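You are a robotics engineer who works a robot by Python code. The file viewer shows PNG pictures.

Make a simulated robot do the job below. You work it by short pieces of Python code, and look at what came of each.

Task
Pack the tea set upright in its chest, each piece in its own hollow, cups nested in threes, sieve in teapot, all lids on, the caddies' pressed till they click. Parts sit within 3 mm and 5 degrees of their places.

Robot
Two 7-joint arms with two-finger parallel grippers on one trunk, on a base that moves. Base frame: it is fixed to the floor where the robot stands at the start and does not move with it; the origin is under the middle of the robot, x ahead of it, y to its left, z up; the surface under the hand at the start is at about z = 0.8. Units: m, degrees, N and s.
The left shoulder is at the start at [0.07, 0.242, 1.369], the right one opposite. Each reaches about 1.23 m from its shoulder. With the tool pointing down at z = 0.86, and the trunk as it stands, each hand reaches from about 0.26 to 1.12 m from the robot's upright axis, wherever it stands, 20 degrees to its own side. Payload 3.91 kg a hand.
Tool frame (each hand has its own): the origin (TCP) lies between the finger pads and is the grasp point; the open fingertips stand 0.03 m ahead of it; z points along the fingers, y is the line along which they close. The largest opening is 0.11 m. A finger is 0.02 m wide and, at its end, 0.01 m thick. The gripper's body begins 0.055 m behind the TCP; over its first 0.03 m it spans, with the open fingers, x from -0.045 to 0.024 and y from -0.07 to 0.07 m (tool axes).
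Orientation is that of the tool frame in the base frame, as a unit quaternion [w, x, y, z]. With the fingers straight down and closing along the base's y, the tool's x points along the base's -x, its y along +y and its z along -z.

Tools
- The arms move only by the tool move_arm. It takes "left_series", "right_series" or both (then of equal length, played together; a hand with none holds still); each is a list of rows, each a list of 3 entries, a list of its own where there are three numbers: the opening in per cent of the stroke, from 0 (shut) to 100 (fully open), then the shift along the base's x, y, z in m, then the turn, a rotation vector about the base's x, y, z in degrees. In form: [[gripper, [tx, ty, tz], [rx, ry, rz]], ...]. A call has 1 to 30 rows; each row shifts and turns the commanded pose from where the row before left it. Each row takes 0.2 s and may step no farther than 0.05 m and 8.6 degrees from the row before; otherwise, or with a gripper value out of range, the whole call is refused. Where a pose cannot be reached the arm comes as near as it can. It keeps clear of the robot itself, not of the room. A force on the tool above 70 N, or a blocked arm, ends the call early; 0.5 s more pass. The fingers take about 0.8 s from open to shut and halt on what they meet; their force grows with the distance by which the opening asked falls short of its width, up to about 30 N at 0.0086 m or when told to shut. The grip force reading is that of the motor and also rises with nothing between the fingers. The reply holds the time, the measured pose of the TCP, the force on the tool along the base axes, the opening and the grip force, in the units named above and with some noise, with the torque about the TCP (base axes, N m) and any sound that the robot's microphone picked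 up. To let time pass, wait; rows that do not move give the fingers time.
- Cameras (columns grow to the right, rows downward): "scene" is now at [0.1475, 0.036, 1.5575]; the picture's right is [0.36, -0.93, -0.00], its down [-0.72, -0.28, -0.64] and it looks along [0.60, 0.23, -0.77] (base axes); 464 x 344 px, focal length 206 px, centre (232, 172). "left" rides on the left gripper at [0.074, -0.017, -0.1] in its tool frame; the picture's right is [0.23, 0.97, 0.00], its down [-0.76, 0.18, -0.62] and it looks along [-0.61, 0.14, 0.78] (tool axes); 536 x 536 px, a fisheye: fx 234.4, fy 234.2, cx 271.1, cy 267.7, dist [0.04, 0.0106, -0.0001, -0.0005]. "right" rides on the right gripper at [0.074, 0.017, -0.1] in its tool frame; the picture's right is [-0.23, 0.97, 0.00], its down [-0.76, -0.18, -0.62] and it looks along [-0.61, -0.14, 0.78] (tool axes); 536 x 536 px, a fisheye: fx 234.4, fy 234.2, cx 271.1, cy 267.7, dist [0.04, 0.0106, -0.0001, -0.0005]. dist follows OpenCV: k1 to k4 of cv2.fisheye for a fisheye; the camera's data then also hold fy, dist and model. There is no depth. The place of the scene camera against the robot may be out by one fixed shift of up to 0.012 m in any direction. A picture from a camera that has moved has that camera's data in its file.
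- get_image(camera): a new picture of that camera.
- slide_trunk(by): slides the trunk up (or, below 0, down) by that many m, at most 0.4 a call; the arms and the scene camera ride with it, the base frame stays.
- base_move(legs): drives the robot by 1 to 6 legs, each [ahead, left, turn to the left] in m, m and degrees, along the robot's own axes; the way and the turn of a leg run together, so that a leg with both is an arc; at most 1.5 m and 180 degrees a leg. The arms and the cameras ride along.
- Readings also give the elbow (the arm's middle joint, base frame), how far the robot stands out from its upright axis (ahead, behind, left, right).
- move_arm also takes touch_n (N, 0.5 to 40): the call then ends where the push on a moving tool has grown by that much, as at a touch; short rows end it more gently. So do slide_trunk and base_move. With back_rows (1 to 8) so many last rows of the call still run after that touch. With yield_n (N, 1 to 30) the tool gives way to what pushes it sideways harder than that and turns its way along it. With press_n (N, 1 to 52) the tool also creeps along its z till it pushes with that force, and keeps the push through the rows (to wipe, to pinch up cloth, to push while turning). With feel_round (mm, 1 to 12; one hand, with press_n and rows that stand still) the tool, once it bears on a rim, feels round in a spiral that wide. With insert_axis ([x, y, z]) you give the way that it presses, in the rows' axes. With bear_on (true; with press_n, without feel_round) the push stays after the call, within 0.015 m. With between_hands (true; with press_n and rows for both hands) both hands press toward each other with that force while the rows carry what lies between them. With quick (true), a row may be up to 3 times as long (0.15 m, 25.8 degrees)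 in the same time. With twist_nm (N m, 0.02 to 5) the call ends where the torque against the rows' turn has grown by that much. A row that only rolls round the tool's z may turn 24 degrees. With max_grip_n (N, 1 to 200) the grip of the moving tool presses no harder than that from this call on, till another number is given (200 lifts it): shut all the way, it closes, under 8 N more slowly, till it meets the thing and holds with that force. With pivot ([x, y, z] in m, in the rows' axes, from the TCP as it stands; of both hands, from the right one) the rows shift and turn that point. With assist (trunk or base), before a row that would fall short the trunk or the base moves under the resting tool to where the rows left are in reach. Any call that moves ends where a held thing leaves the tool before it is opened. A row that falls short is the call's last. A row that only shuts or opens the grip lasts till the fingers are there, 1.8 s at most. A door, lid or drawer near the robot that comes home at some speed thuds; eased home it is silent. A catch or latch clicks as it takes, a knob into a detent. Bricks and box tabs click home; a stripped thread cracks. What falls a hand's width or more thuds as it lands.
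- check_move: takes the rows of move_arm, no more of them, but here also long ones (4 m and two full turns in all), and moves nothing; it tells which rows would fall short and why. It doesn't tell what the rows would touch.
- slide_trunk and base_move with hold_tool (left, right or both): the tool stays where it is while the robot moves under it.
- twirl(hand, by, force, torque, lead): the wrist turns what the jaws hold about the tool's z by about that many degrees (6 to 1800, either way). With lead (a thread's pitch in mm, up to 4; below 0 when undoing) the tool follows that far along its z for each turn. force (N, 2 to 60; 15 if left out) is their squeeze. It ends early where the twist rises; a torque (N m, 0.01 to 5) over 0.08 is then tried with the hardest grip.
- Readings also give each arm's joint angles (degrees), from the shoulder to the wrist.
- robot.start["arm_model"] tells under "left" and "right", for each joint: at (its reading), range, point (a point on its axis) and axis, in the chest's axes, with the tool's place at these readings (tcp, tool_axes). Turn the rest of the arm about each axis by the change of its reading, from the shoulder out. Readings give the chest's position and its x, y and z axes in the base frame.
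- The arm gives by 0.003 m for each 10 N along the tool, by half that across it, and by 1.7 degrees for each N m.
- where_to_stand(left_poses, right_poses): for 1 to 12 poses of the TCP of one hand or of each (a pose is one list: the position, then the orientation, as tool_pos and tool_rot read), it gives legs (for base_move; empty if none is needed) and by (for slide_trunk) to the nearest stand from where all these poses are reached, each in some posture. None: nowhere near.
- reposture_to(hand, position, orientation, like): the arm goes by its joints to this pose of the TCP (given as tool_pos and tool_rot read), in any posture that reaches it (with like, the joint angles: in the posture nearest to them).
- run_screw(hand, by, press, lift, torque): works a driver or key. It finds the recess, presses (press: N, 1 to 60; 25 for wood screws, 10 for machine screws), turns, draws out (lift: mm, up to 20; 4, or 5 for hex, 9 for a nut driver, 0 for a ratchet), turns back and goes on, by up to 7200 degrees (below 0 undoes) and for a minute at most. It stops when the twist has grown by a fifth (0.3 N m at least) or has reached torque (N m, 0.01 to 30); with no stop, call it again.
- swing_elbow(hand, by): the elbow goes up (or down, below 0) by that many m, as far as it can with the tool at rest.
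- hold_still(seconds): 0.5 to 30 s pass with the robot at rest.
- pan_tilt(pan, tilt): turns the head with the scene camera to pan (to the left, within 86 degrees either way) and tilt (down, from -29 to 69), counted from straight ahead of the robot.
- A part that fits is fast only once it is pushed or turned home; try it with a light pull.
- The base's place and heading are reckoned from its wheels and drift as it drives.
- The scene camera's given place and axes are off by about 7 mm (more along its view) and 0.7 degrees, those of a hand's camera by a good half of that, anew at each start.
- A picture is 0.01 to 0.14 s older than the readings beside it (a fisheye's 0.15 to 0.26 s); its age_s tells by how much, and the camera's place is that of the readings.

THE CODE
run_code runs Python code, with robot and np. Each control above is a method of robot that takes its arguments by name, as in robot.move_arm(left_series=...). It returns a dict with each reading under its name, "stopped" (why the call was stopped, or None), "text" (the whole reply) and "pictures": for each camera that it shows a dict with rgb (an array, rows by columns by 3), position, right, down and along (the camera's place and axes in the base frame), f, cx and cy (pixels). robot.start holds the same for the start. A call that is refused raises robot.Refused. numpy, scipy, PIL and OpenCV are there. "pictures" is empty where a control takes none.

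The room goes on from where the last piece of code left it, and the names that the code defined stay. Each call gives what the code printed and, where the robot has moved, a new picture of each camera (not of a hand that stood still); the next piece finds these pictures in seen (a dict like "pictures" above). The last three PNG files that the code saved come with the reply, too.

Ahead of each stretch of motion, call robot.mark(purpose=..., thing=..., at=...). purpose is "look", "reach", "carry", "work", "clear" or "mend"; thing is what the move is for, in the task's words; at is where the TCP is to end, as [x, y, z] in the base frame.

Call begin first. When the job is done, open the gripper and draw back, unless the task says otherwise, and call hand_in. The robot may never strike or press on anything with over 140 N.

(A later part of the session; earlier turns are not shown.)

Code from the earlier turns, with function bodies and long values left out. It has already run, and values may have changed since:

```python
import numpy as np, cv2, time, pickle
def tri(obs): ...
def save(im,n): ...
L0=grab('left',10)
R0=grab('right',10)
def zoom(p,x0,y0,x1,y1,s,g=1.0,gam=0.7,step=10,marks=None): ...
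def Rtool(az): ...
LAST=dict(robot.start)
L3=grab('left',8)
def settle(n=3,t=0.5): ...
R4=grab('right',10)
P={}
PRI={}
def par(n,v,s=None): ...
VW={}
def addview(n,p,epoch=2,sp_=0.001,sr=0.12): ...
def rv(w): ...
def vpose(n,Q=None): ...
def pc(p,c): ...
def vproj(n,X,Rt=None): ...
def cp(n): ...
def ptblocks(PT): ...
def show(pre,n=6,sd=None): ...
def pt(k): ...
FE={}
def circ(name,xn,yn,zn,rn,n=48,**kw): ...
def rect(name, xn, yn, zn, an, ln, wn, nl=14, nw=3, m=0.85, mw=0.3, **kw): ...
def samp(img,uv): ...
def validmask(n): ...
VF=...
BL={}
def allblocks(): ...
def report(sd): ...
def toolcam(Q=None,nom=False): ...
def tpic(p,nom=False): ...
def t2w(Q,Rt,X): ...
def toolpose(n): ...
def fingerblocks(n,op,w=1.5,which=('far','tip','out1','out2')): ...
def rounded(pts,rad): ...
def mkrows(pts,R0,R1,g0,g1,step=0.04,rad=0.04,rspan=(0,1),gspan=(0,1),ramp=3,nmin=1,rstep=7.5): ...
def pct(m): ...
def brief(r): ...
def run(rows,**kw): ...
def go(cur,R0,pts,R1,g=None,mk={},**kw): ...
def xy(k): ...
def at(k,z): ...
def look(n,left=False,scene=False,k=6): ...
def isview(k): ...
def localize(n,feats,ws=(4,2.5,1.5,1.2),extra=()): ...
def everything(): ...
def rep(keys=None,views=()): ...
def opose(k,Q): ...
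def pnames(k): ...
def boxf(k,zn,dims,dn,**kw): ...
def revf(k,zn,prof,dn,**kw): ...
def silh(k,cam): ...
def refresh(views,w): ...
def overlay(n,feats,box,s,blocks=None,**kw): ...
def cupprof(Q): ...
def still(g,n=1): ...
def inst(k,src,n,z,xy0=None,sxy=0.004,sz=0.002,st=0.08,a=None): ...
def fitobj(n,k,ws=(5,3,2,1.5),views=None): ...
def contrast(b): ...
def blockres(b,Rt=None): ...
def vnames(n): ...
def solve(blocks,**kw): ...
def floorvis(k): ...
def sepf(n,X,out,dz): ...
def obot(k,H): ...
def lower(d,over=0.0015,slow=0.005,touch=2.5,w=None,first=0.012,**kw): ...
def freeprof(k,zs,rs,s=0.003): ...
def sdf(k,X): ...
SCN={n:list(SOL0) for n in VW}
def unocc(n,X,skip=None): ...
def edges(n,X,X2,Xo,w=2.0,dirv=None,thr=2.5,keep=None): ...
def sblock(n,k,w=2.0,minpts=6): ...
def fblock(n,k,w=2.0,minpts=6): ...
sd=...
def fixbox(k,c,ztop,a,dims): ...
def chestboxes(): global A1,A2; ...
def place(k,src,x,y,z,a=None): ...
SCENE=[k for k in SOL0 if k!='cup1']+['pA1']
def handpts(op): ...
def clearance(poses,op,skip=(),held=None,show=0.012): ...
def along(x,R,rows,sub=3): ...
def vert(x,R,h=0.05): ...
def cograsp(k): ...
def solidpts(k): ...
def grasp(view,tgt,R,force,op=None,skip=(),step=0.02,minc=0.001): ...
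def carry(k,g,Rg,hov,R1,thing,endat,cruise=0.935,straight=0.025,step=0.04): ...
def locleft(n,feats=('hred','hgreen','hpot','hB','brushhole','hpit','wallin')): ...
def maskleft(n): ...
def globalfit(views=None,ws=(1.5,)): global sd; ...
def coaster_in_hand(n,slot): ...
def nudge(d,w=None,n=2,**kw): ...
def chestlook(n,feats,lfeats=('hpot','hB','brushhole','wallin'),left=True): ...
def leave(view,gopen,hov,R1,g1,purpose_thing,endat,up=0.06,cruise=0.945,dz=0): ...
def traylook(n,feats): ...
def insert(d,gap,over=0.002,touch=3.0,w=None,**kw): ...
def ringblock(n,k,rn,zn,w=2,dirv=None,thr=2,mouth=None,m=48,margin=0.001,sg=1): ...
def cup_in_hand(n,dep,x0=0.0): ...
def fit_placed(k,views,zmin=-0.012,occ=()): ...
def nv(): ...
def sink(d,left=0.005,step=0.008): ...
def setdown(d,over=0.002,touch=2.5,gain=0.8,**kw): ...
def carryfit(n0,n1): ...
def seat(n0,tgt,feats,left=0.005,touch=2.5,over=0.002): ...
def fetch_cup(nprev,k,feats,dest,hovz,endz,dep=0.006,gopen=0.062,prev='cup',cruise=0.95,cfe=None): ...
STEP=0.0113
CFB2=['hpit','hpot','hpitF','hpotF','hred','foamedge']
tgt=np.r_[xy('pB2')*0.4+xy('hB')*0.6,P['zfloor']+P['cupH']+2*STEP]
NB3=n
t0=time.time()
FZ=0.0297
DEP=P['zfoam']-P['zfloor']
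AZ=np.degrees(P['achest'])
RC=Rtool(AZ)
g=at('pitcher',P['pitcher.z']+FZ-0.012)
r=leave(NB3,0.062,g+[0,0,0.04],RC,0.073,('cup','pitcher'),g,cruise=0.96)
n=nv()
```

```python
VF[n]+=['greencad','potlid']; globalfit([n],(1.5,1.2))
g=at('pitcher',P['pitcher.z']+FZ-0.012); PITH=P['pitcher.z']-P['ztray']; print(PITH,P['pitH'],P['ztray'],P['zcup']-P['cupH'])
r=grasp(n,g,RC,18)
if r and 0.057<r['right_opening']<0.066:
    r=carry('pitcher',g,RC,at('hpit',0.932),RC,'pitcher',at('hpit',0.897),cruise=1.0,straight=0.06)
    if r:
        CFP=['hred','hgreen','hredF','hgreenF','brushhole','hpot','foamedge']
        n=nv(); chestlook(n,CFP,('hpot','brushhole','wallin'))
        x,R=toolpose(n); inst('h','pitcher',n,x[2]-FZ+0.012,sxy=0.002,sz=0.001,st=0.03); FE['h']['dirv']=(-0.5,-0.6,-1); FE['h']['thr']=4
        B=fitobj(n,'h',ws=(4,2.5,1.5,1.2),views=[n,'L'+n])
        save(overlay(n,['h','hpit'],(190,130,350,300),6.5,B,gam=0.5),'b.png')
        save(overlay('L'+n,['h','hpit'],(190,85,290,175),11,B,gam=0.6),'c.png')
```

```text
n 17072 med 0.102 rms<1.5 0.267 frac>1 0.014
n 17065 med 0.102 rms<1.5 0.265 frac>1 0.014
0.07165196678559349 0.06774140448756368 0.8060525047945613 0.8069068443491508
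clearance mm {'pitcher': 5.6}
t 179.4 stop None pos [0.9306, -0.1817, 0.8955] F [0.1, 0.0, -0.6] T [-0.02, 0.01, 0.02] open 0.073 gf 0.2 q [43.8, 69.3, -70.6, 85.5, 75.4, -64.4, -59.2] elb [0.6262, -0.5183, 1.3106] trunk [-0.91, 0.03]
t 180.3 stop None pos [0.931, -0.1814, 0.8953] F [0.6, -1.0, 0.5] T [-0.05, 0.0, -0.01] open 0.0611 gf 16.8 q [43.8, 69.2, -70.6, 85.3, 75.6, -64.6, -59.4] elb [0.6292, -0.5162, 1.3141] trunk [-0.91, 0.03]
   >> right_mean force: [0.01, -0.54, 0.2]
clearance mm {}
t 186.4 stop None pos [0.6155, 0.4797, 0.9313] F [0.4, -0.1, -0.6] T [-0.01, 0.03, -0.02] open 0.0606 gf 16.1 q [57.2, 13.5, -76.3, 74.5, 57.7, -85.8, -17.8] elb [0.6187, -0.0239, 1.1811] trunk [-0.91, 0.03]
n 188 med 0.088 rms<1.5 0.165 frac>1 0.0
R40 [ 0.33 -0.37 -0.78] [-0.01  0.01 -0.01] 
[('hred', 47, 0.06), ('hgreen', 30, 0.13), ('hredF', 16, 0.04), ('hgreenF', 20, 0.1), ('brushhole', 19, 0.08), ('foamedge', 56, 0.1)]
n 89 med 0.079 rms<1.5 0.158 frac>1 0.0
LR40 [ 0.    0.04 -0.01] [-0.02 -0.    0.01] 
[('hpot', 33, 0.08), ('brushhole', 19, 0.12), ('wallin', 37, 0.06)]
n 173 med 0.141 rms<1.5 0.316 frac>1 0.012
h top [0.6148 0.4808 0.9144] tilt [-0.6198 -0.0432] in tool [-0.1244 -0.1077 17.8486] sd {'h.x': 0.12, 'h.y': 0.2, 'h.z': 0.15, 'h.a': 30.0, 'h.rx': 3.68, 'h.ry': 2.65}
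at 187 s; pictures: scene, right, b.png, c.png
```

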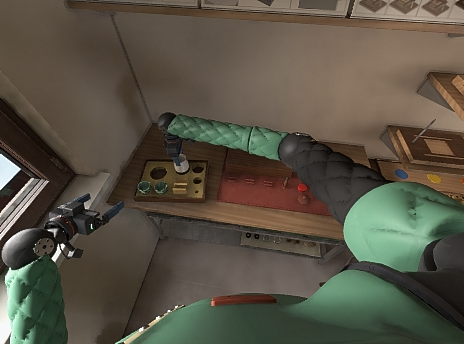

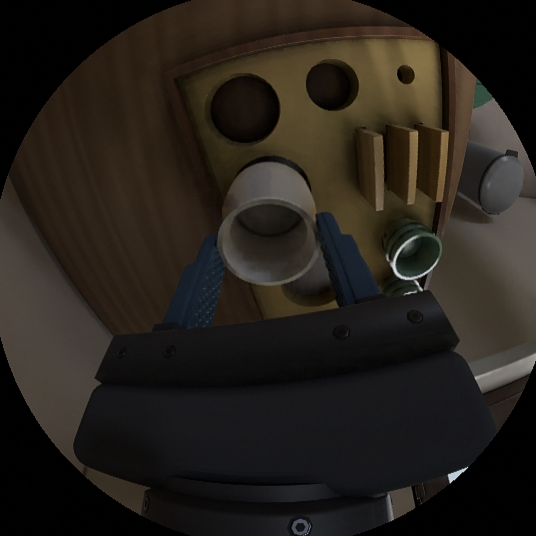

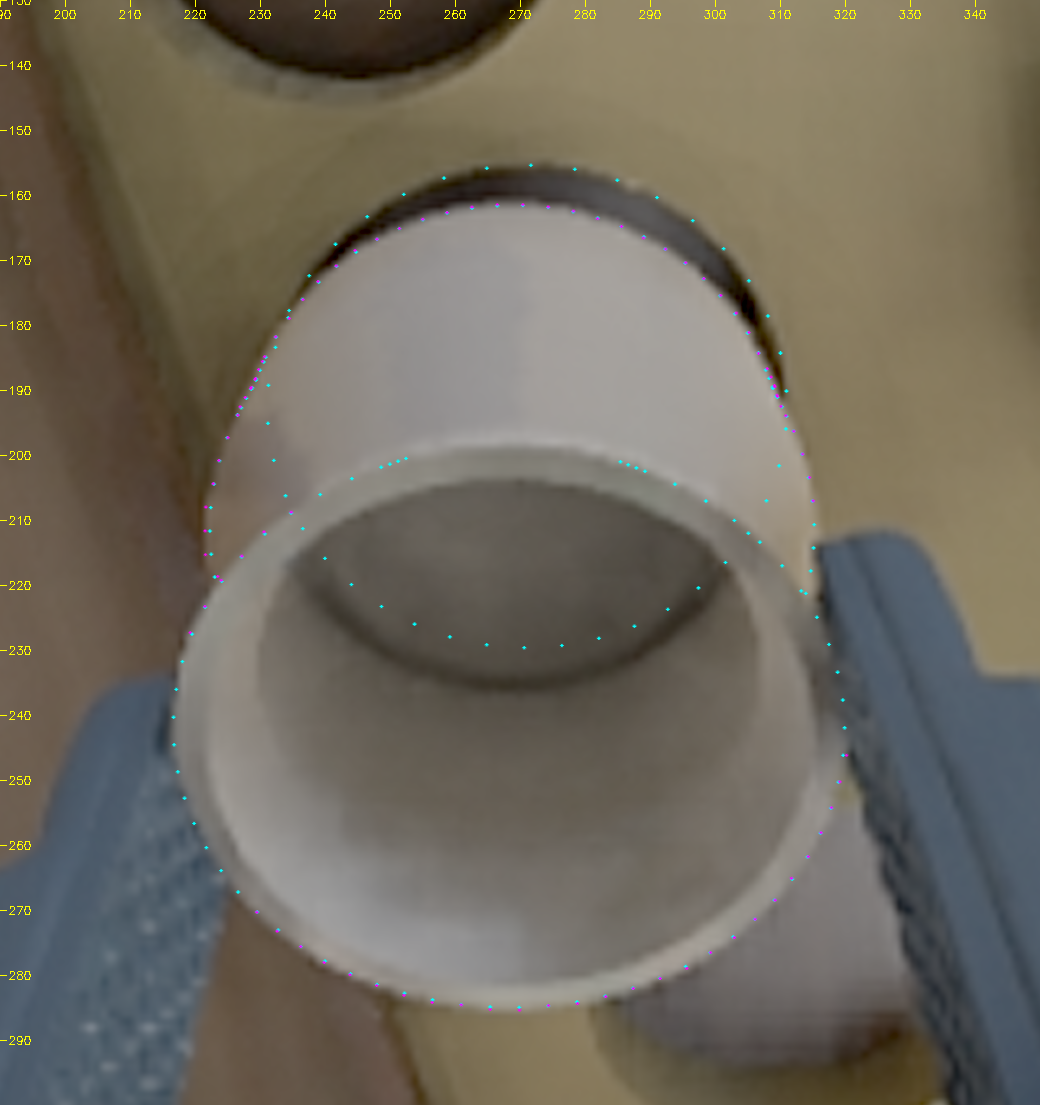

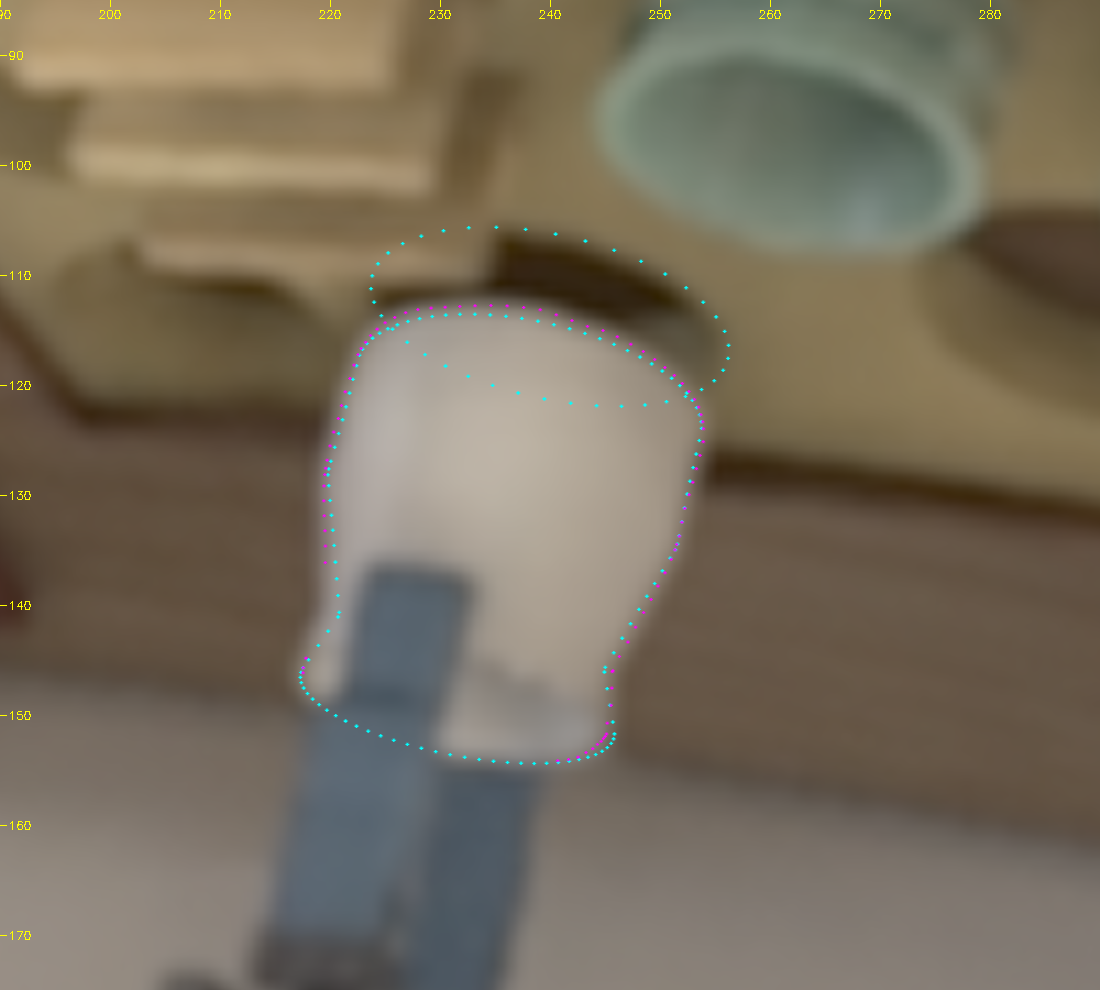

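```python
def plunge(n0,hol,H,feats,gap=0.003,touch=3.0,over=0.002,zf=None,href=None):
    """bring the held piece's foot over the hollow, check, then slide it in"""
    zf=P['zfloor'] if zf is None else zf
    x0,R0=toolpose(n0); b=obot('h',H); c=obot('h',H if href is None else href); b[:2]=c[:2]; rel=(b-x0)@R0; tgt=at(hol,zf); d=tgt-b; print('to go',d*1000)
    r=sink(d,DEP+gap,step=0.006)
    if r['stopped'] or np.linalg.norm(r['right_wrist_force'])>4.5: print('contact'); return None,None
    n=nv(); chestlook(n,feats,left=False); x,R=toolpose(n); d=tgt-(x+R@rel); print('rest',d*1000)
    if np.linalg.norm(d[:2])>0.003: print('far off'); return None,n
    r=insert(np.r_[d[:2]*0.8,d[2]],max(-d[2]-DEP,0.002),over,touch); n=nv(); chestlook(n,feats,left=False); x,R=toolpose(n); e=(x+R@rel)-tgt; r['e']=e; print('off at the end',e*1000,LAST['right_wrist_force'])
    return r,n
ZTR=P['zcup']-P['cupH']; PITH=P['pitcher.z']-ZTR
r,n=plunge(n,'hpit',PITH,CFP)
```

```text
to go [ -1.8829  -0.0925 -35.8051]
t 187.7 stop None pos [0.6123, 0.48, 0.9202] F [-0.5, 0.1, -0.5] T [0.0, -0.03, 0.02] open 0.0606 gf 15.6 q [56.5, 13.3, -76.6, 73.9, 57.2, -85.1, -17.9] elb [0.6146, -0.0225, 1.1789] trunk [-0.91, 0.03]
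n 200 med 0.099 rms<1.5 0.198 frac>1 0.005
R41 [ 0.41  0.27 -0.74] [ 0.01 -0.01  0.02] 
[('hred', 48, 0.07), ('hgreen', 31, 0.13), ('hredF', 17, 0.07), ('hgreenF', 21, 0.1), ('brushhole', 19, 0.06), ('hpot', 6, 0.06), ('foamedge', 58, 0.13)]
rest [  0.687    0.7347 -24.0022]
t 191.8 stop stopped in row 11 (right hand): the force on the tool changed by as much as was asked; the commanded pose now lies on the row's line, as far along as the tool got pos [0.6123, 0.4805, 0.8951] F [0.2, -0.2, -0.4] T [-0.01, 0.01, 0.0] open 0.0606 gf 16.7 q [55.8, 12.7, -77.6, 71.7, 56.9, -83.0, -18.6] elb [0.61, -0.0166, 1.1717] trunk [-0.91, 0.03]
   >> stopped in row 11 (right hand): the force on the tool changed by as much as was asked; the commanded pose now lies on the row's line, as far along as the tool got
went down 25.0 of 24.0
n 215 med 0.108 rms<1.5 0.219 frac>1 0.0
R42 [ 0.72  0.03 -0.3 ] [ 0.03  0.   -0.04] 
[('hred', 50, 0.08), ('hgreen', 36, 0.2), ('hredF', 18, 0.12), ('hgreenF', 24, 0.14), ('brushhole', 20, 0.07), ('hpot', 12, 0.12), ('foamedge', 55, 0.12)]
off at the end [-0.7722 -0.7561 -0.872 ] [0.6, 0.5, -0.1]
at 192 s; pictures: scene, right
```

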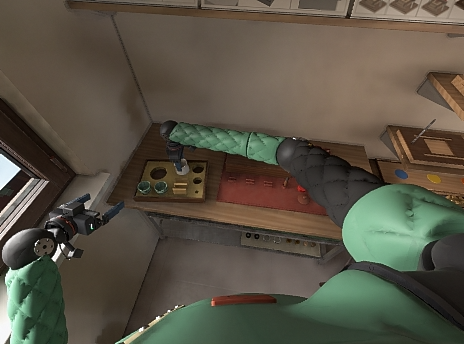

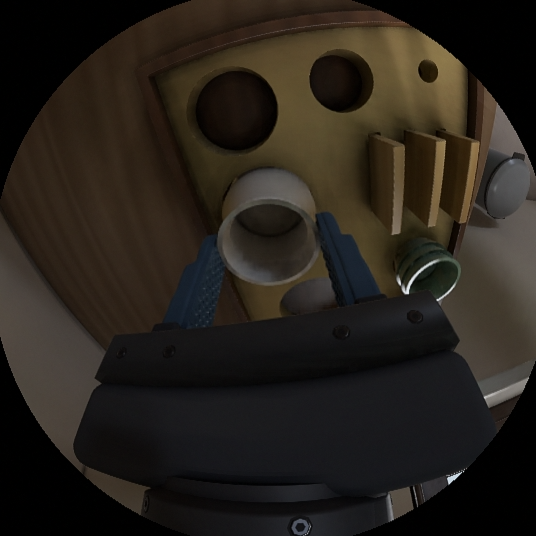

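```python
NP=n; place('ppit','pitcher',P['hpit.x']-0.0006,P['hpit.y']-0.0004,P['zfloor']+PITH); SCENE.append('ppit')
X,e=tri([(cp('R39'),(155.5,202.8)),(cp('R0'),(272,301.5)),(cp('R3'),(327,247.5)),(cp('R4'),(47,223))]); c=at('teapot',0); print('spout',X,e,np.linalg.norm((X-c)[:2]),np.degrees(np.arctan2(*(X-c)[1::-1])))
SP=X
print([ (round(P[f'potr{i}']*1000,1)) for i in range(6)],P['potH'],P['teapot.z'],P['potmouth'])
save(np.hstack([zoom(VW['R39']['p'],135,185,235,290,6,gam=0.55),zoom(VW['R35']['p'],20,120,130,225+0,6,gam=0.55)]),'a.png')
save(np.hstack([zoom(R0,260,245,345,315,7,gam=0.55),zoom(R4,35,185,120,255,7,gam=0.55)]),'b.png')
save(np.hstack([zoom(L0,15,240,85,300,9,gam=0.55),zoom(L3,215,115,285,175,9,gam=0.55)]),'c.png')
```

```text
spout [ 1.0206 -0.1764  0.861 ] [array([ 1.4, -0.9]), array([ 0.7, -0.9]), array([-0.1,  0.7]), array([-0.4,  0.4])] 0.06006760935378296 -74.68521210664551
[np.float64(25.2), np.float64(37.4), np.float64(40.1), np.float64(39.0), np.float64(33.5), np.float64(24.2)] 0.06459444541727108 0.8655980902560579 0.023845679079198098
at 192 s; pictures: a.png, b.png, c.png
```

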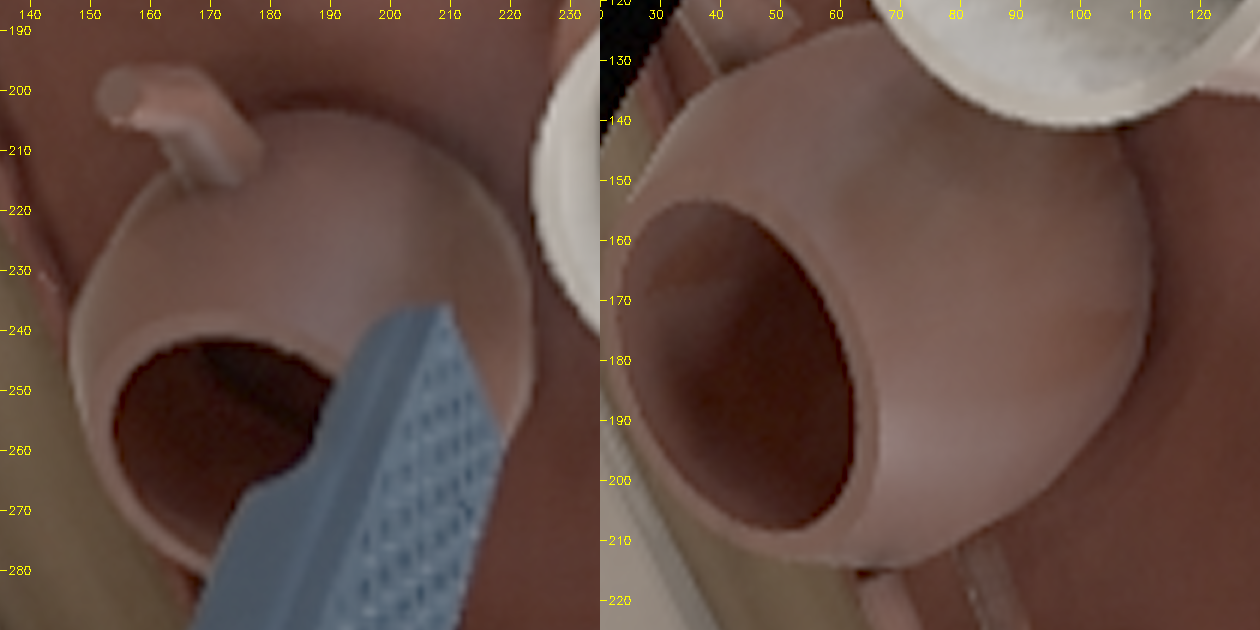

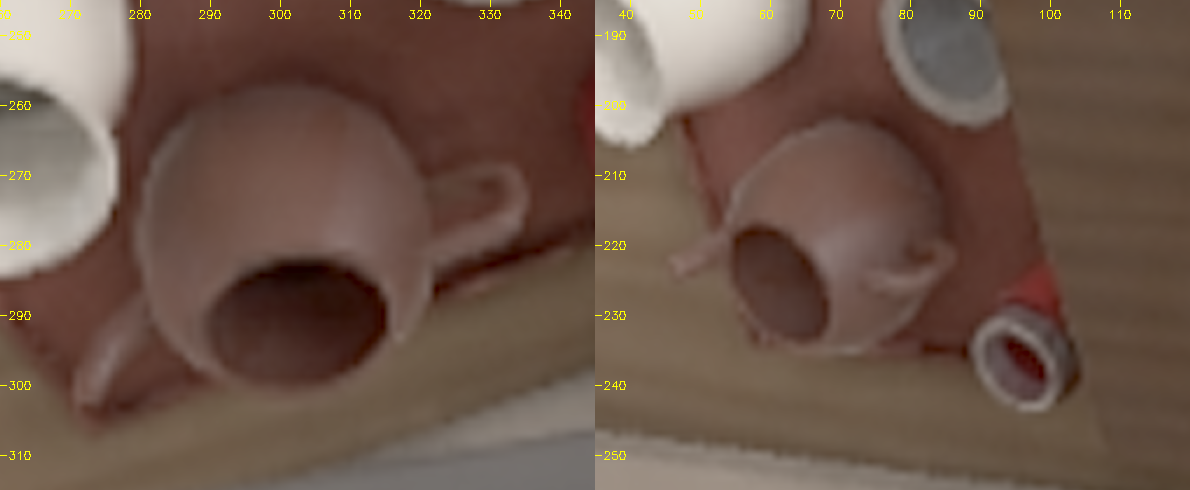

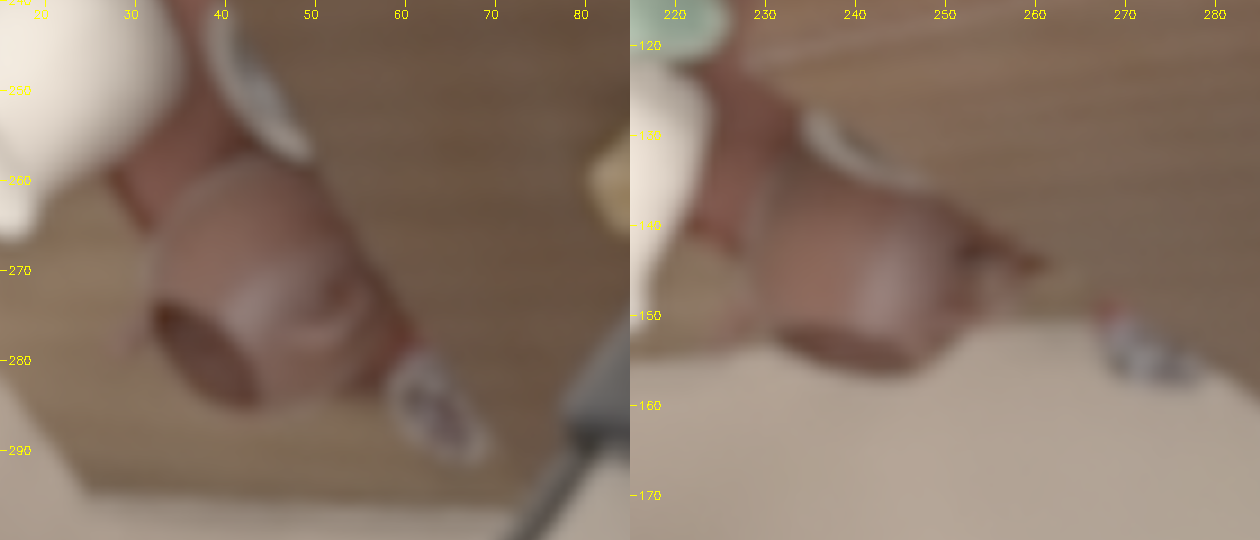

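```python
RP=Rtool(105.3)
g=at('teapot',0.8587); clearance(vert(g,RP,0.07),0.093)
r=leave(NP,0.069,g+[0,0,0.06],RP,0.093,('pitcher','teapot'),g,cruise=0.965)
n=nv(); traylook(n,['teapot','mouth','sieve','greenlid','redcad'])
save(overlay(n,VF[n],(140,110,400,310),4.8,BL[n],gam=0.55),'a.png')
```

```text
clearance mm {'teapot': 6.5}
clearance mm {'ppit': 3.4}
clearance mm {}
t 193.1 stop None pos [0.6128, 0.481, 0.8948] F [-0.9, 0.7, 0.0] T [-0.01, 0.02, 0.01] open 0.0684 gf 0.0 q [55.8, 12.6, -77.6, 71.5, 56.9, -83.0, -18.7] elb [0.61, -0.0166, 1.1717] trunk [-0.91, 0.03]
   >> right_mean force: [0.14, 0.09, -0.24]
t 198.5 stop None pos [1.0069, -0.1187, 0.9191] F [0.8, -0.7, -0.1] T [0.01, -0.02, 0.01] open 0.0928 gf 0.1 q [49.4, 60.7, -67.8, 73.7, 75.2, -71.2, -57.2] elb [0.6604, -0.4432, 1.283] trunk [-0.91, 0.03]
n 277 med 0.161 rms<1.5 0.334 frac>1 0.014
R43 [-0.59 -1.2   0.02] [-0.01 -0.05 -0.1 ] 
[('teapot', 105, 0.22), ('mouth', 48, 0.09), ('sieve', 20, 0.15), ('greenlid', 69, 0.16), ('redcad', 35, 0.21)]
tool [ 1.0049 -0.1191  0.9188]
at 199 s; pictures: scene, right, a.png
```

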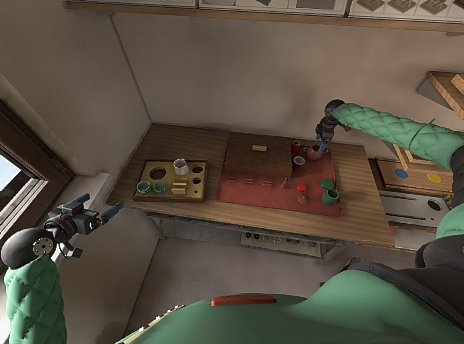

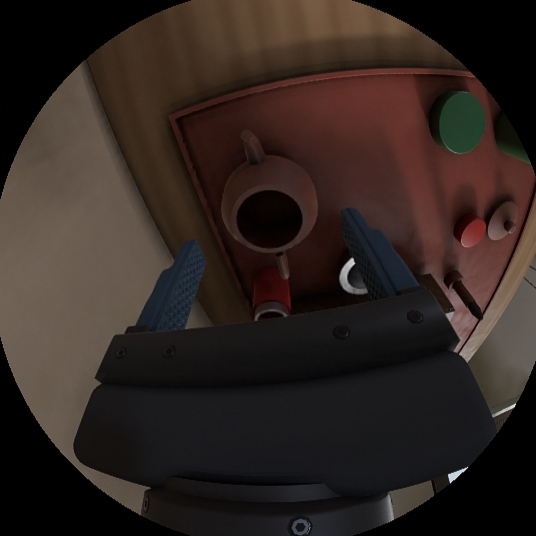

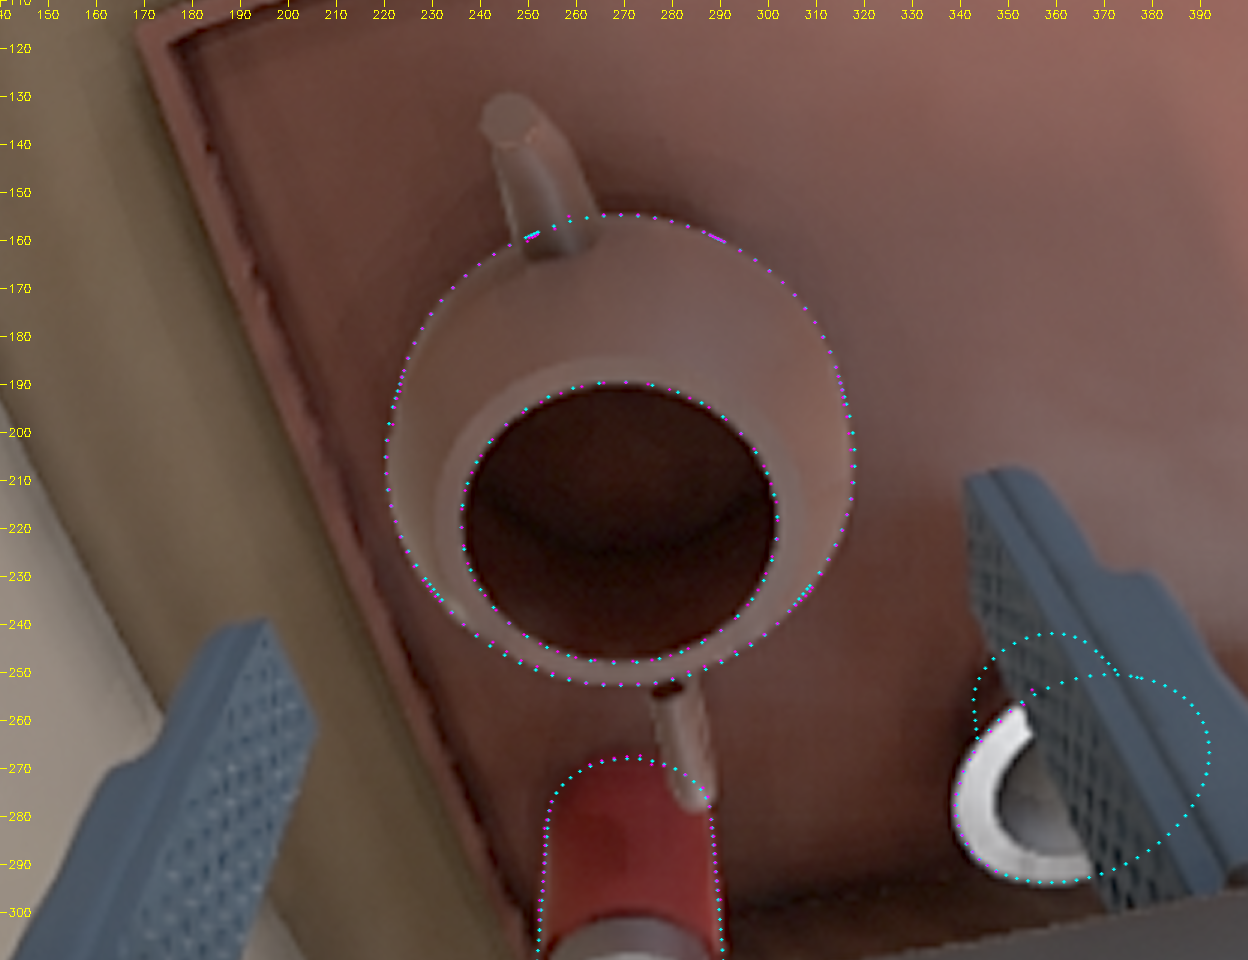

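```python
NT=n; POTH=P['teapot.z']-ZTR; print(POTH)
par('tp0',0.032,0.004); par('tp1',0.040,0.002); par('tp2',0.0375,0.003); par('tp3',0.0272,0.0007); par('tz1',0.036,0.008); par('tz2',0.014,0.005)
revf('teapot','teapot.z',lambda Q:[(Q['tp0'],-POTH),(Q['tp1'],-Q['tz1']),(Q['tp2'],-Q['tz2']),(Q['tp3'],0)],['tp0','tp1','tp2','tp3','tz1','tz2'],thr=2)
VF['R35']+=['teapot','mouth','redcad']; VF['L3']+=['teapot']; VF[n]+=['redlid','potlid']
tv=[v for v in VF if 'teapot' in VF[v]]; globalfit(tv,(2,1.5,1.2,1.2))
rep(['teapot','tp0','tp1','tp2','tp3','tz1','tz2','potmouth','redcad','sieve'],[n])
print([(v,[round(float(np.median(np.abs(blockres(b)))),2) for b in BL[v] if b['f']=='teapot']) for v in tv])
save(np.hstack([overlay('R39',['teapot'],(135,185,235,290),6,BL['R39'],gam=0.55),overlay('R35',['teapot'],(20,120,130,225),6,BL['R35'],gam=0.55)]),'a.png')
```

```text
0.05869124590690711
n 18473 med 0.107 rms<1.5 0.293 frac>1 0.031
n 18416 med 0.106 rms<1.5 0.285 frac>1 0.021
n 18313 med 0.105 rms<1.5 0.265 frac>1 0.012
n 18323 med 0.104 rms<1.5 0.264 frac>1 0.012
mright [ 1.03 -1.83  0.35] [-0.06  0.27 -0.12] ('+-', array([0.1 , 0.48, 0.58, 0.02, 0.03, 0.03]))
R43 [-0.22 -0.92 -0.04] [-0.03  0.01 -0.11] 
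{'sieve.x': (903.52, 0.36), 'sieve.y': (-53.51, 0.41), 'sieve.z': (843.65, 0.73), 'redcad.x': (998.79, 0.41), 'redcad.y': (-10.97, 0.44), 'redcad.z': (870.12, 0.75), 'redcad.r': (16.87, 0.15), 'redcad.rb': (20.2, 0.07), 'redcad.hn': (11.59, 0.61), 'teapot.x': (1004.97, 0.43), 'teapot.y': (-118.25, 0.45), 'teapot.z': (865.56, 0.72), 'tp0': (33.7, 0.14), 'tp1': (40.03, 0.08), 'tp2': (37.91, 0.12), 'tp3': (28.01, 0.11), 'tz1': (36.85, 0.5), 'tz2': (15.76, 0.31), 'potmouth': (23.86, 0.05)}
[('L0', [0.47]), ('R0', [0.24]), ('R2', [0.12]), ('R3', [0.17]), ('R4', [0.39]), ('L3', [0.23]), ('R35', [0.16]), ('R39', [0.13]), ('R43', [0.13])]
at 199 s; pictures: a.png
```

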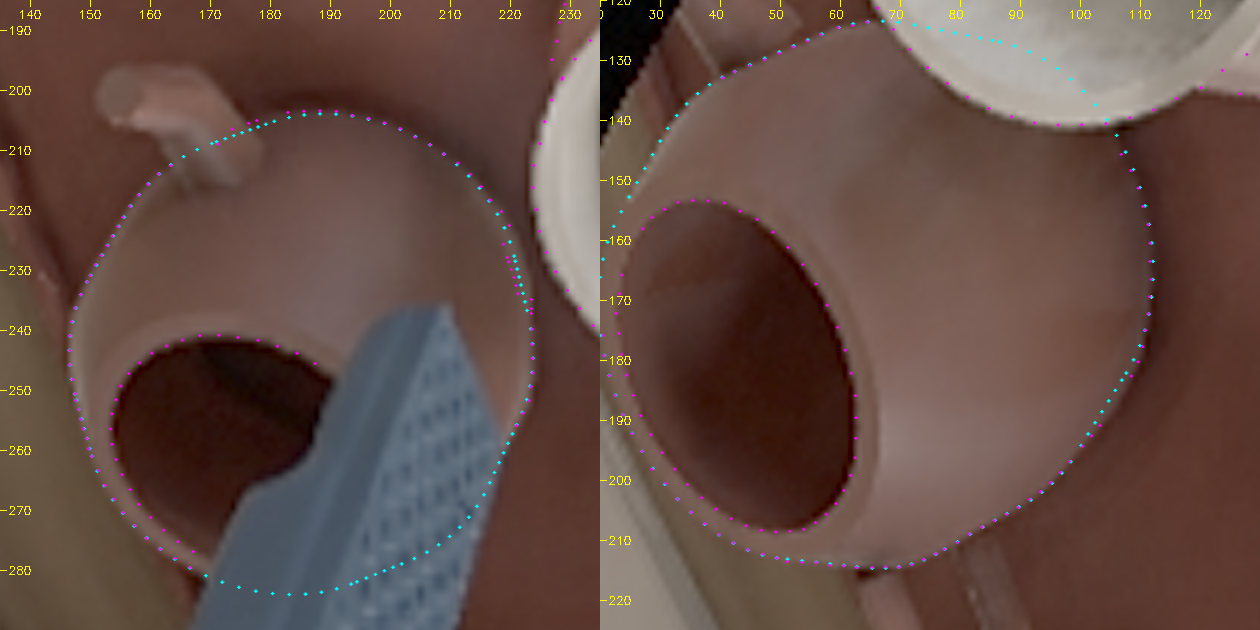

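```python
ZTR=P['zcup']-P['cupH']; POTH=P['teapot.z']-ZTR
g=at('teapot',ZTR+0.0235+FZ); print(g)
r=grasp(NT,g,RP,25)
if r and 0.074<r['right_opening']<0.083:
    r=carry('teapot',g,RP,at('hpot',0.897),RC,'teapot',at('hpot',0.861),cruise=0.975,straight=0.07)
    if r:
        CFT=['hgreen','hred','foamedge','wallin','ppit','pB3','pA3']
        n=nv(); look(n,left=True); SCN[n]=list(SCENE); SCN['L'+n]=list(SCENE)
```

```text
[ 1.005  -0.1182  0.8602]
clearance mm {'teapot': 6.6}
t 200.3 stop None pos [1.0056, -0.1172, 0.8591] F [0.0, 0.4, -0.4] T [0.03, 0.02, -0.01] open 0.0928 gf 0.0 q [46.8, 57.2, -67.9, 68.4, 74.2, -67.6, -59.0] elb [0.6611, -0.428, 1.2528] trunk [-0.91, 0.03]
t 201.3 stop None pos [1.0057, -0.1169, 0.8591] F [-0.6, -0.4, 0.1] T [0.02, 0.01, 0.02] open 0.0794 gf 23.6 q [46.7, 57.3, -67.8, 68.6, 74.1, -67.3, -58.9] elb [0.6563, -0.4233, 1.2547] trunk [-0.91, 0.03]
   >> right_mean force: [-0.05, -0.05, 0.09]
clearance mm {}
t 208.1 stop None pos [0.5429, 0.5777, 0.897] F [0.7, -0.8, -1.3] T [0.0, -0.02, 0.0] open 0.0794 gf 23.4 q [57.0, 0.6, -78.4, 60.2, 55.8, -82.1, -17.6] elb [0.5506, 0.08, 1.1783] trunk [-0.91, 0.03]
at 209 s; pictures: scene, right
```

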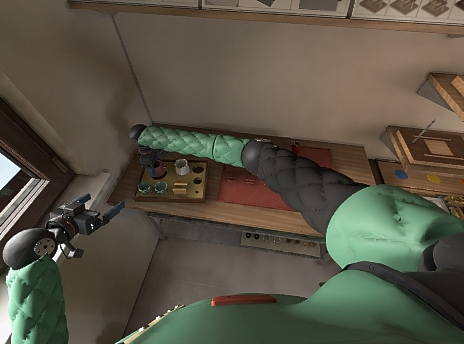

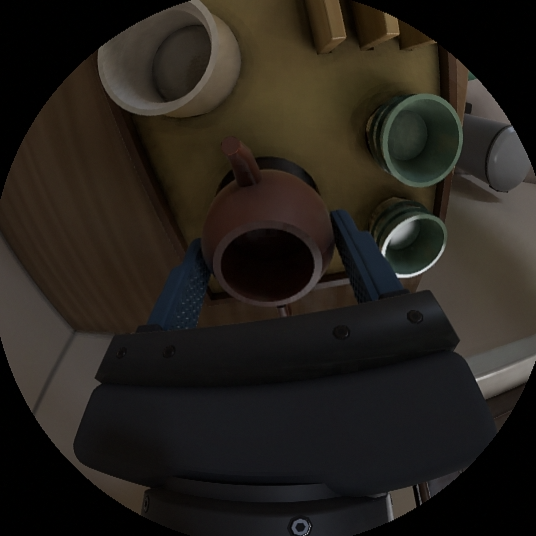

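```python
NH=n
maskleft('L'+n); locleft('L'+n,('brushhole','wallin','foamedge'))
for k in('pA3','pB3'): PRI[k+'.rx']=(0,0.01); PRI[k+'.ry']=(0,0.01)
for v in('R40','R41','R42','LR40'): SCN[v]=list(dict.fromkeys(SCN[v]+['pB3']))
B=fit_placed('pA3',['R28','R32','R36','LR28','LR32','LR40'],zmin=-0.006); print((xy('pA3')-xy('hA'))*1000)
B=fit_placed('pB3',['R40','R41','R42','LR40'],zmin=-0.006); print((xy('pB3')-xy('hB'))*1000)
for k in('pA3','pB3'): FE[k].update(thr=3,dirv=None,zmin=-0.001)
x,R=toolpose(n); inst('h','teapot',n,x[2]-FZ-0.0228+POTH,sxy=0.002,sz=0.001,st=0.03); SCN[n].append('h'); SCN['L'+n].append('h')
localize(n,['hpot','foamedge','pA3','pB3'],ws=(4,2.5,1.5,1.2))
def pot_in_hand(n):
    x,R=toolpose(n); inst('h','teapot',n,x[2]-FZ-0.0228+POTH,sxy=0.002,sz=0.0015,st=0.03); F=FE['h']
    for w in(4,2.5,1.5,1.2):
        F.update(dirv=None,thr=2.5); B=[sblock(n,'h',w),ringblock(n,'h','potmouth',None,w,dirv=(1,1,1),thr=3)]
        F.update(dirv=(0.3,1,0.3),thr=2.5); B+=[sblock('L'+n,'h',min(w,2.5))]; B=[b for b in B if b]
        solve(B,free=lambda q:q.split('.')[0]=='h',verbose=(w==1.2))
    R_,t=opose('h',P); print('top',t,'tilt',np.degrees([P['h.rx'],P['h.ry']]),'in tool',(t-x)@R*1000,[(b['f'],len(b['uv']),round(float(np.median(np.abs(blockres(b)))),2)) for b in B]); return B
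B=pot_in_hand(n); print(at('hpot',0),obot('h',P['tz1']))
save(overlay(n,['h','hpot','pA3','pB3','ppit'],(90,0,470,320),3.3,B+BL[n],gam=0.5),'a.png')
save(overlay('L'+n,['h','hpot','pA3','pB3','ppit'],(205,65,350,165),8.5,B,gam=0.6),'b.png')
```

```text
n 115 med 0.081 rms<1.5 0.159 frac>1 0.0
LR44 [-0.26  0.29  0.6 ] [ 0.14 -0.12  0.02] 
[('brushhole', 19, 0.08), ('wallin', 40, 0.11), ('foamedge', 56, 0.06)]
pA3 [0.4359 0.5662 0.8678] tilt [-0.4769  0.1668] [('pA3ring', 17, 0.16), ('pA3', 12, 0.11), ('pA3ring', 26, 0.17), ('pA3', 23, 0.11), ('pA3ring', 27, 0.14), ('pA3', 34, 0.14), ('pA3', 58, 0.16), ('pA3', 58, 0.15), ('pA3', 58, 0.16)]
[ 0.0211 -0.2355]
pB3 [0.4654 0.4966 0.8677] tilt [-0.2244 -0.1915] [('pB3ring', 48, 0.09), ('pB3', 57, 0.09), ('pB3ring', 42, 0.1), ('pB3', 39, 0.1), ('pB3ring', 22, 0.12), ('pB3', 16, 0.05), ('pB3', 58, 0.12)]
[ 0.9678 -1.5449]
n 151 med 0.115 rms<1.5 0.201 frac>1 0.0
R44 [ 0.68 -0.19 -0.28] [0.05 0.08 0.14] 
[('hpot', 14, 0.17), ('foamedge', 21, 0.16), ('pA3', 44, 0.09), ('pB3', 72, 0.11)]
n 115 med 0.134 rms<1.5 0.314 frac>1 0.026
top [0.5427 0.5762 0.9021] tilt [ 0.4042 -0.1771] in tool [ 2.2944  0.0565 -5.9067] [('h', 70, 0.14), ('hring', 45, 0.08)]
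[0.5433 0.5766 0.    ] [0.5428 0.5765 0.8652]
at 209 s; pictures: a.png, b.png
```

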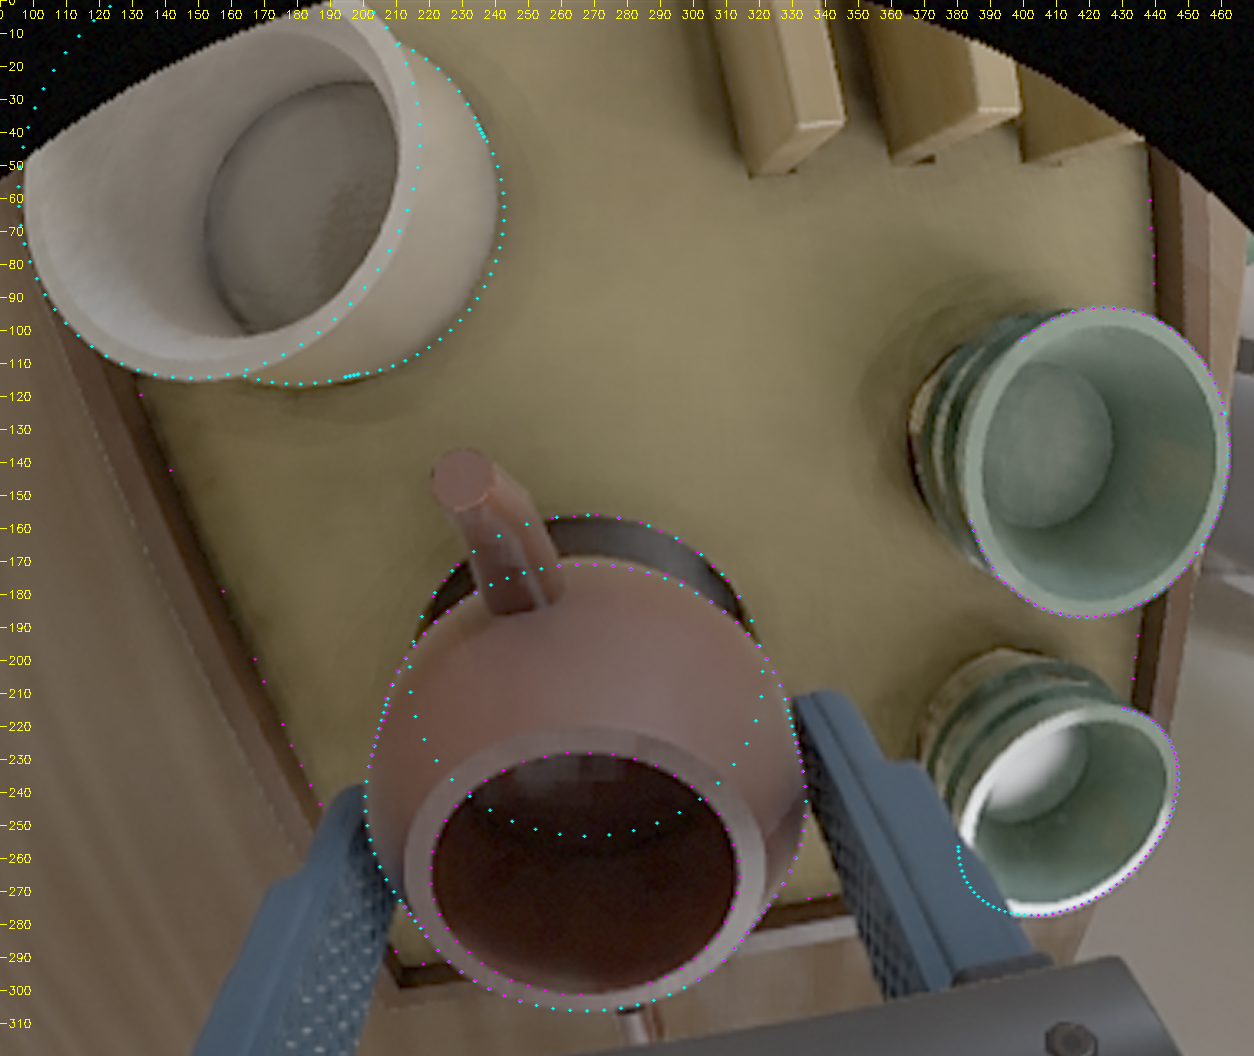

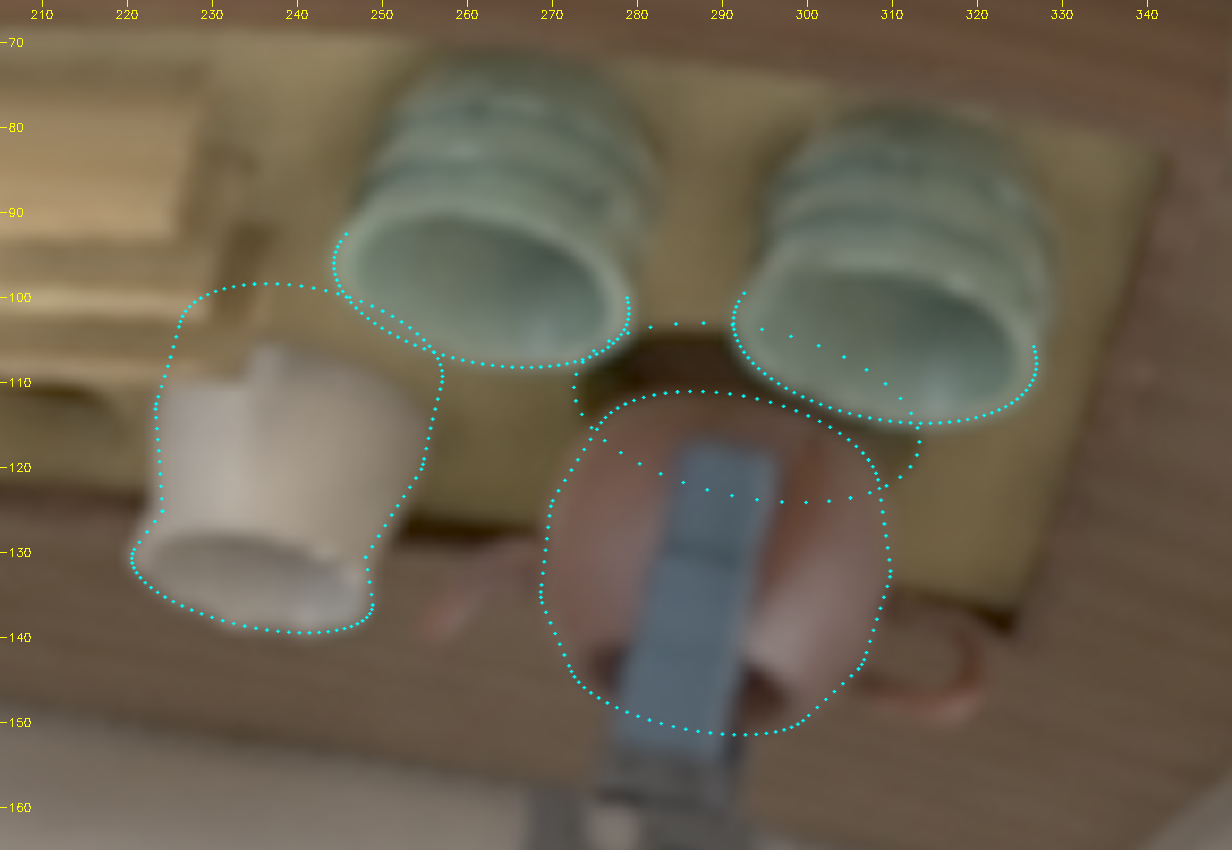

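```python
CFT=['foamedge','pA3','pB3','ppit']
for w in(2.5,1.5,1.2):
    FE['ppit'].update(dirv=None,thr=3,zmin=-0.045); PRI['ppit.rx']=(0,0.003); PRI['ppit.ry']=(0,0.003)
    B=[b for b in (sblock(NH,'ppit',w),sblock('L'+NH,'ppit',w)) if b]; solve(B,free=lambda q:q.split('.')[0]=='ppit',verbose=False)
print('pitcher off',(xy('ppit')-xy('hpit'))*1000,P['ppit.z'])
tgt=at('hpot',P['zfloor']+POTH); tgt[:2]-=0.5*(obot('h',P['tz1'])-opose('h',P)[1])[:2]
r,n=seat(NH,tgt,CFT,left=0.006,over=0.001,touch=3)
```

```text
pitcher off [-0.9082 -0.0315] 0.8778931180174541
to go [  0.565    0.2698 -35.534 ]
t 209.8 stop None pos [0.544, 0.5784, 0.8695] F [0.2, -0.8, -1.1] T [-0.02, 0.01, -0.02] open 0.0794 gf 23.8 q [55.8, -0.4, -78.6, 57.1, 55.0, -80.0, -19.1] elb [0.5406, 0.0826, 1.1677] trunk [-0.91, 0.03]
n 151 med 0.153 rms<1.5 0.297 frac>1 0.02
R45 [0.15 0.08 0.07] [ 0.04 -0.05  0.17] 
[('foamedge', 19, 0.18), ('pA3', 22, 0.17), ('pB3', 67, 0.14), ('ppit', 43, 0.17)]
rest [-1.2519  0.1053 -7.7838]
t 211.7 stop None pos [0.5421, 0.5787, 0.8606] F [0.5, -0.4, 1.7] T [-0.02, -0.07, -0.05] open 0.0794 gf 23.8 q [55.4, -0.7, -78.7, 56.2, 54.8, -79.4, -19.5] elb [0.5355, 0.0838, 1.1642] trunk [-0.91, 0.03]
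went down 8.7 of 7.8
n 132 med 0.143 rms<1.5 0.259 frac>1 0.015
R46 [-0.39 -0.87 -0.02] [0.02 0.02 0.1 ] 
[('foamedge', 19, 0.12), ('pA3', 17, 0.26), ('pB3', 52, 0.12), ('ppit', 44, 0.16)]
off at the end [ 0.3176 -0.4759 -0.1979] [-0.5, -1.1, 3.2]
at 212 s; pictures: scene, right
```

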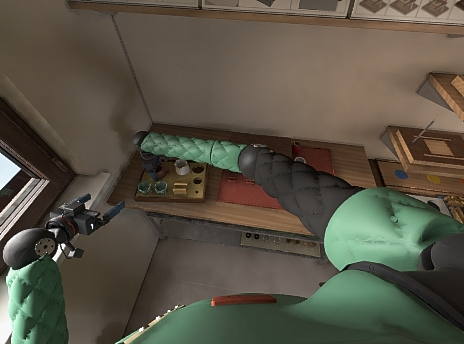

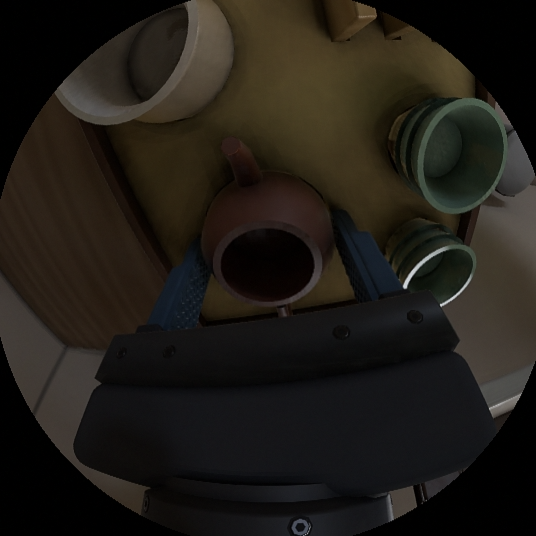

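```python
place('ppot','teapot',P['hpot.x']+0.0002,P['hpot.y']-0.0003,P['zfloor']+POTH); SCENE.append('ppot')
g=at('sieve',P['sieve.z']+FZ-0.005); clearance(vert(g,RC),0.067)
r=leave(n,0.088,g+[0,0,0.04],RC,0.067,('teapot','sieve'),g,cruise=0.96)
n=nv(); traylook(n,['sieve','greenlid','redcad','redlid','potlid','lid'])
save(overlay(n,VF[n],(100,40,460,310),3.6,BL[n],gam=0.55),'a.png')
```

```text
clearance mm {'sieve': 4.9}
clearance mm {'ppot': 4.3, 'foam': 3.4}
clearance mm {}
t 213.2 stop None pos [0.5423, 0.5787, 0.8594] F [0.1, -0.2, -0.4] T [-0.01, 0.01, 0.01] open 0.0884 gf 0.1 q [55.5, -0.8, -78.7, 56.0, 54.9, -79.6, -19.6] elb [0.5376, 0.0841, 1.1646] trunk [-0.911, 0.029]
   >> right_mean force: [0.3, 0.17, 0.32]
t 218.8 stop None pos [0.9034, -0.0537, 0.9061] F [0.4, -0.6, 0.0] T [0.0, -0.02, 0.01] open 0.0674 gf 0.1 q [46.7, 61.2, -69.9, 87.7, 70.1, -70.5, -49.9] elb [0.6499, -0.4563, 1.2756] trunk [-0.911, 0.029]
n 345 med 0.207 rms<1.5 0.356 frac>1 0.02
R47 [-0.32 -0.15  0.34] [ 0.06 -0.04  0.  ] 
[('sieve', 59, 0.11), ('greenlid', 30, 0.12), ('redcad', 85, 0.17), ('redlid', 51, 0.23), ('potlid', 77, 0.33), ('lid', 43, 0.49)]
tool [ 0.9018 -0.0541  0.9065]
at 219 s; pictures: scene, right, a.png
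```

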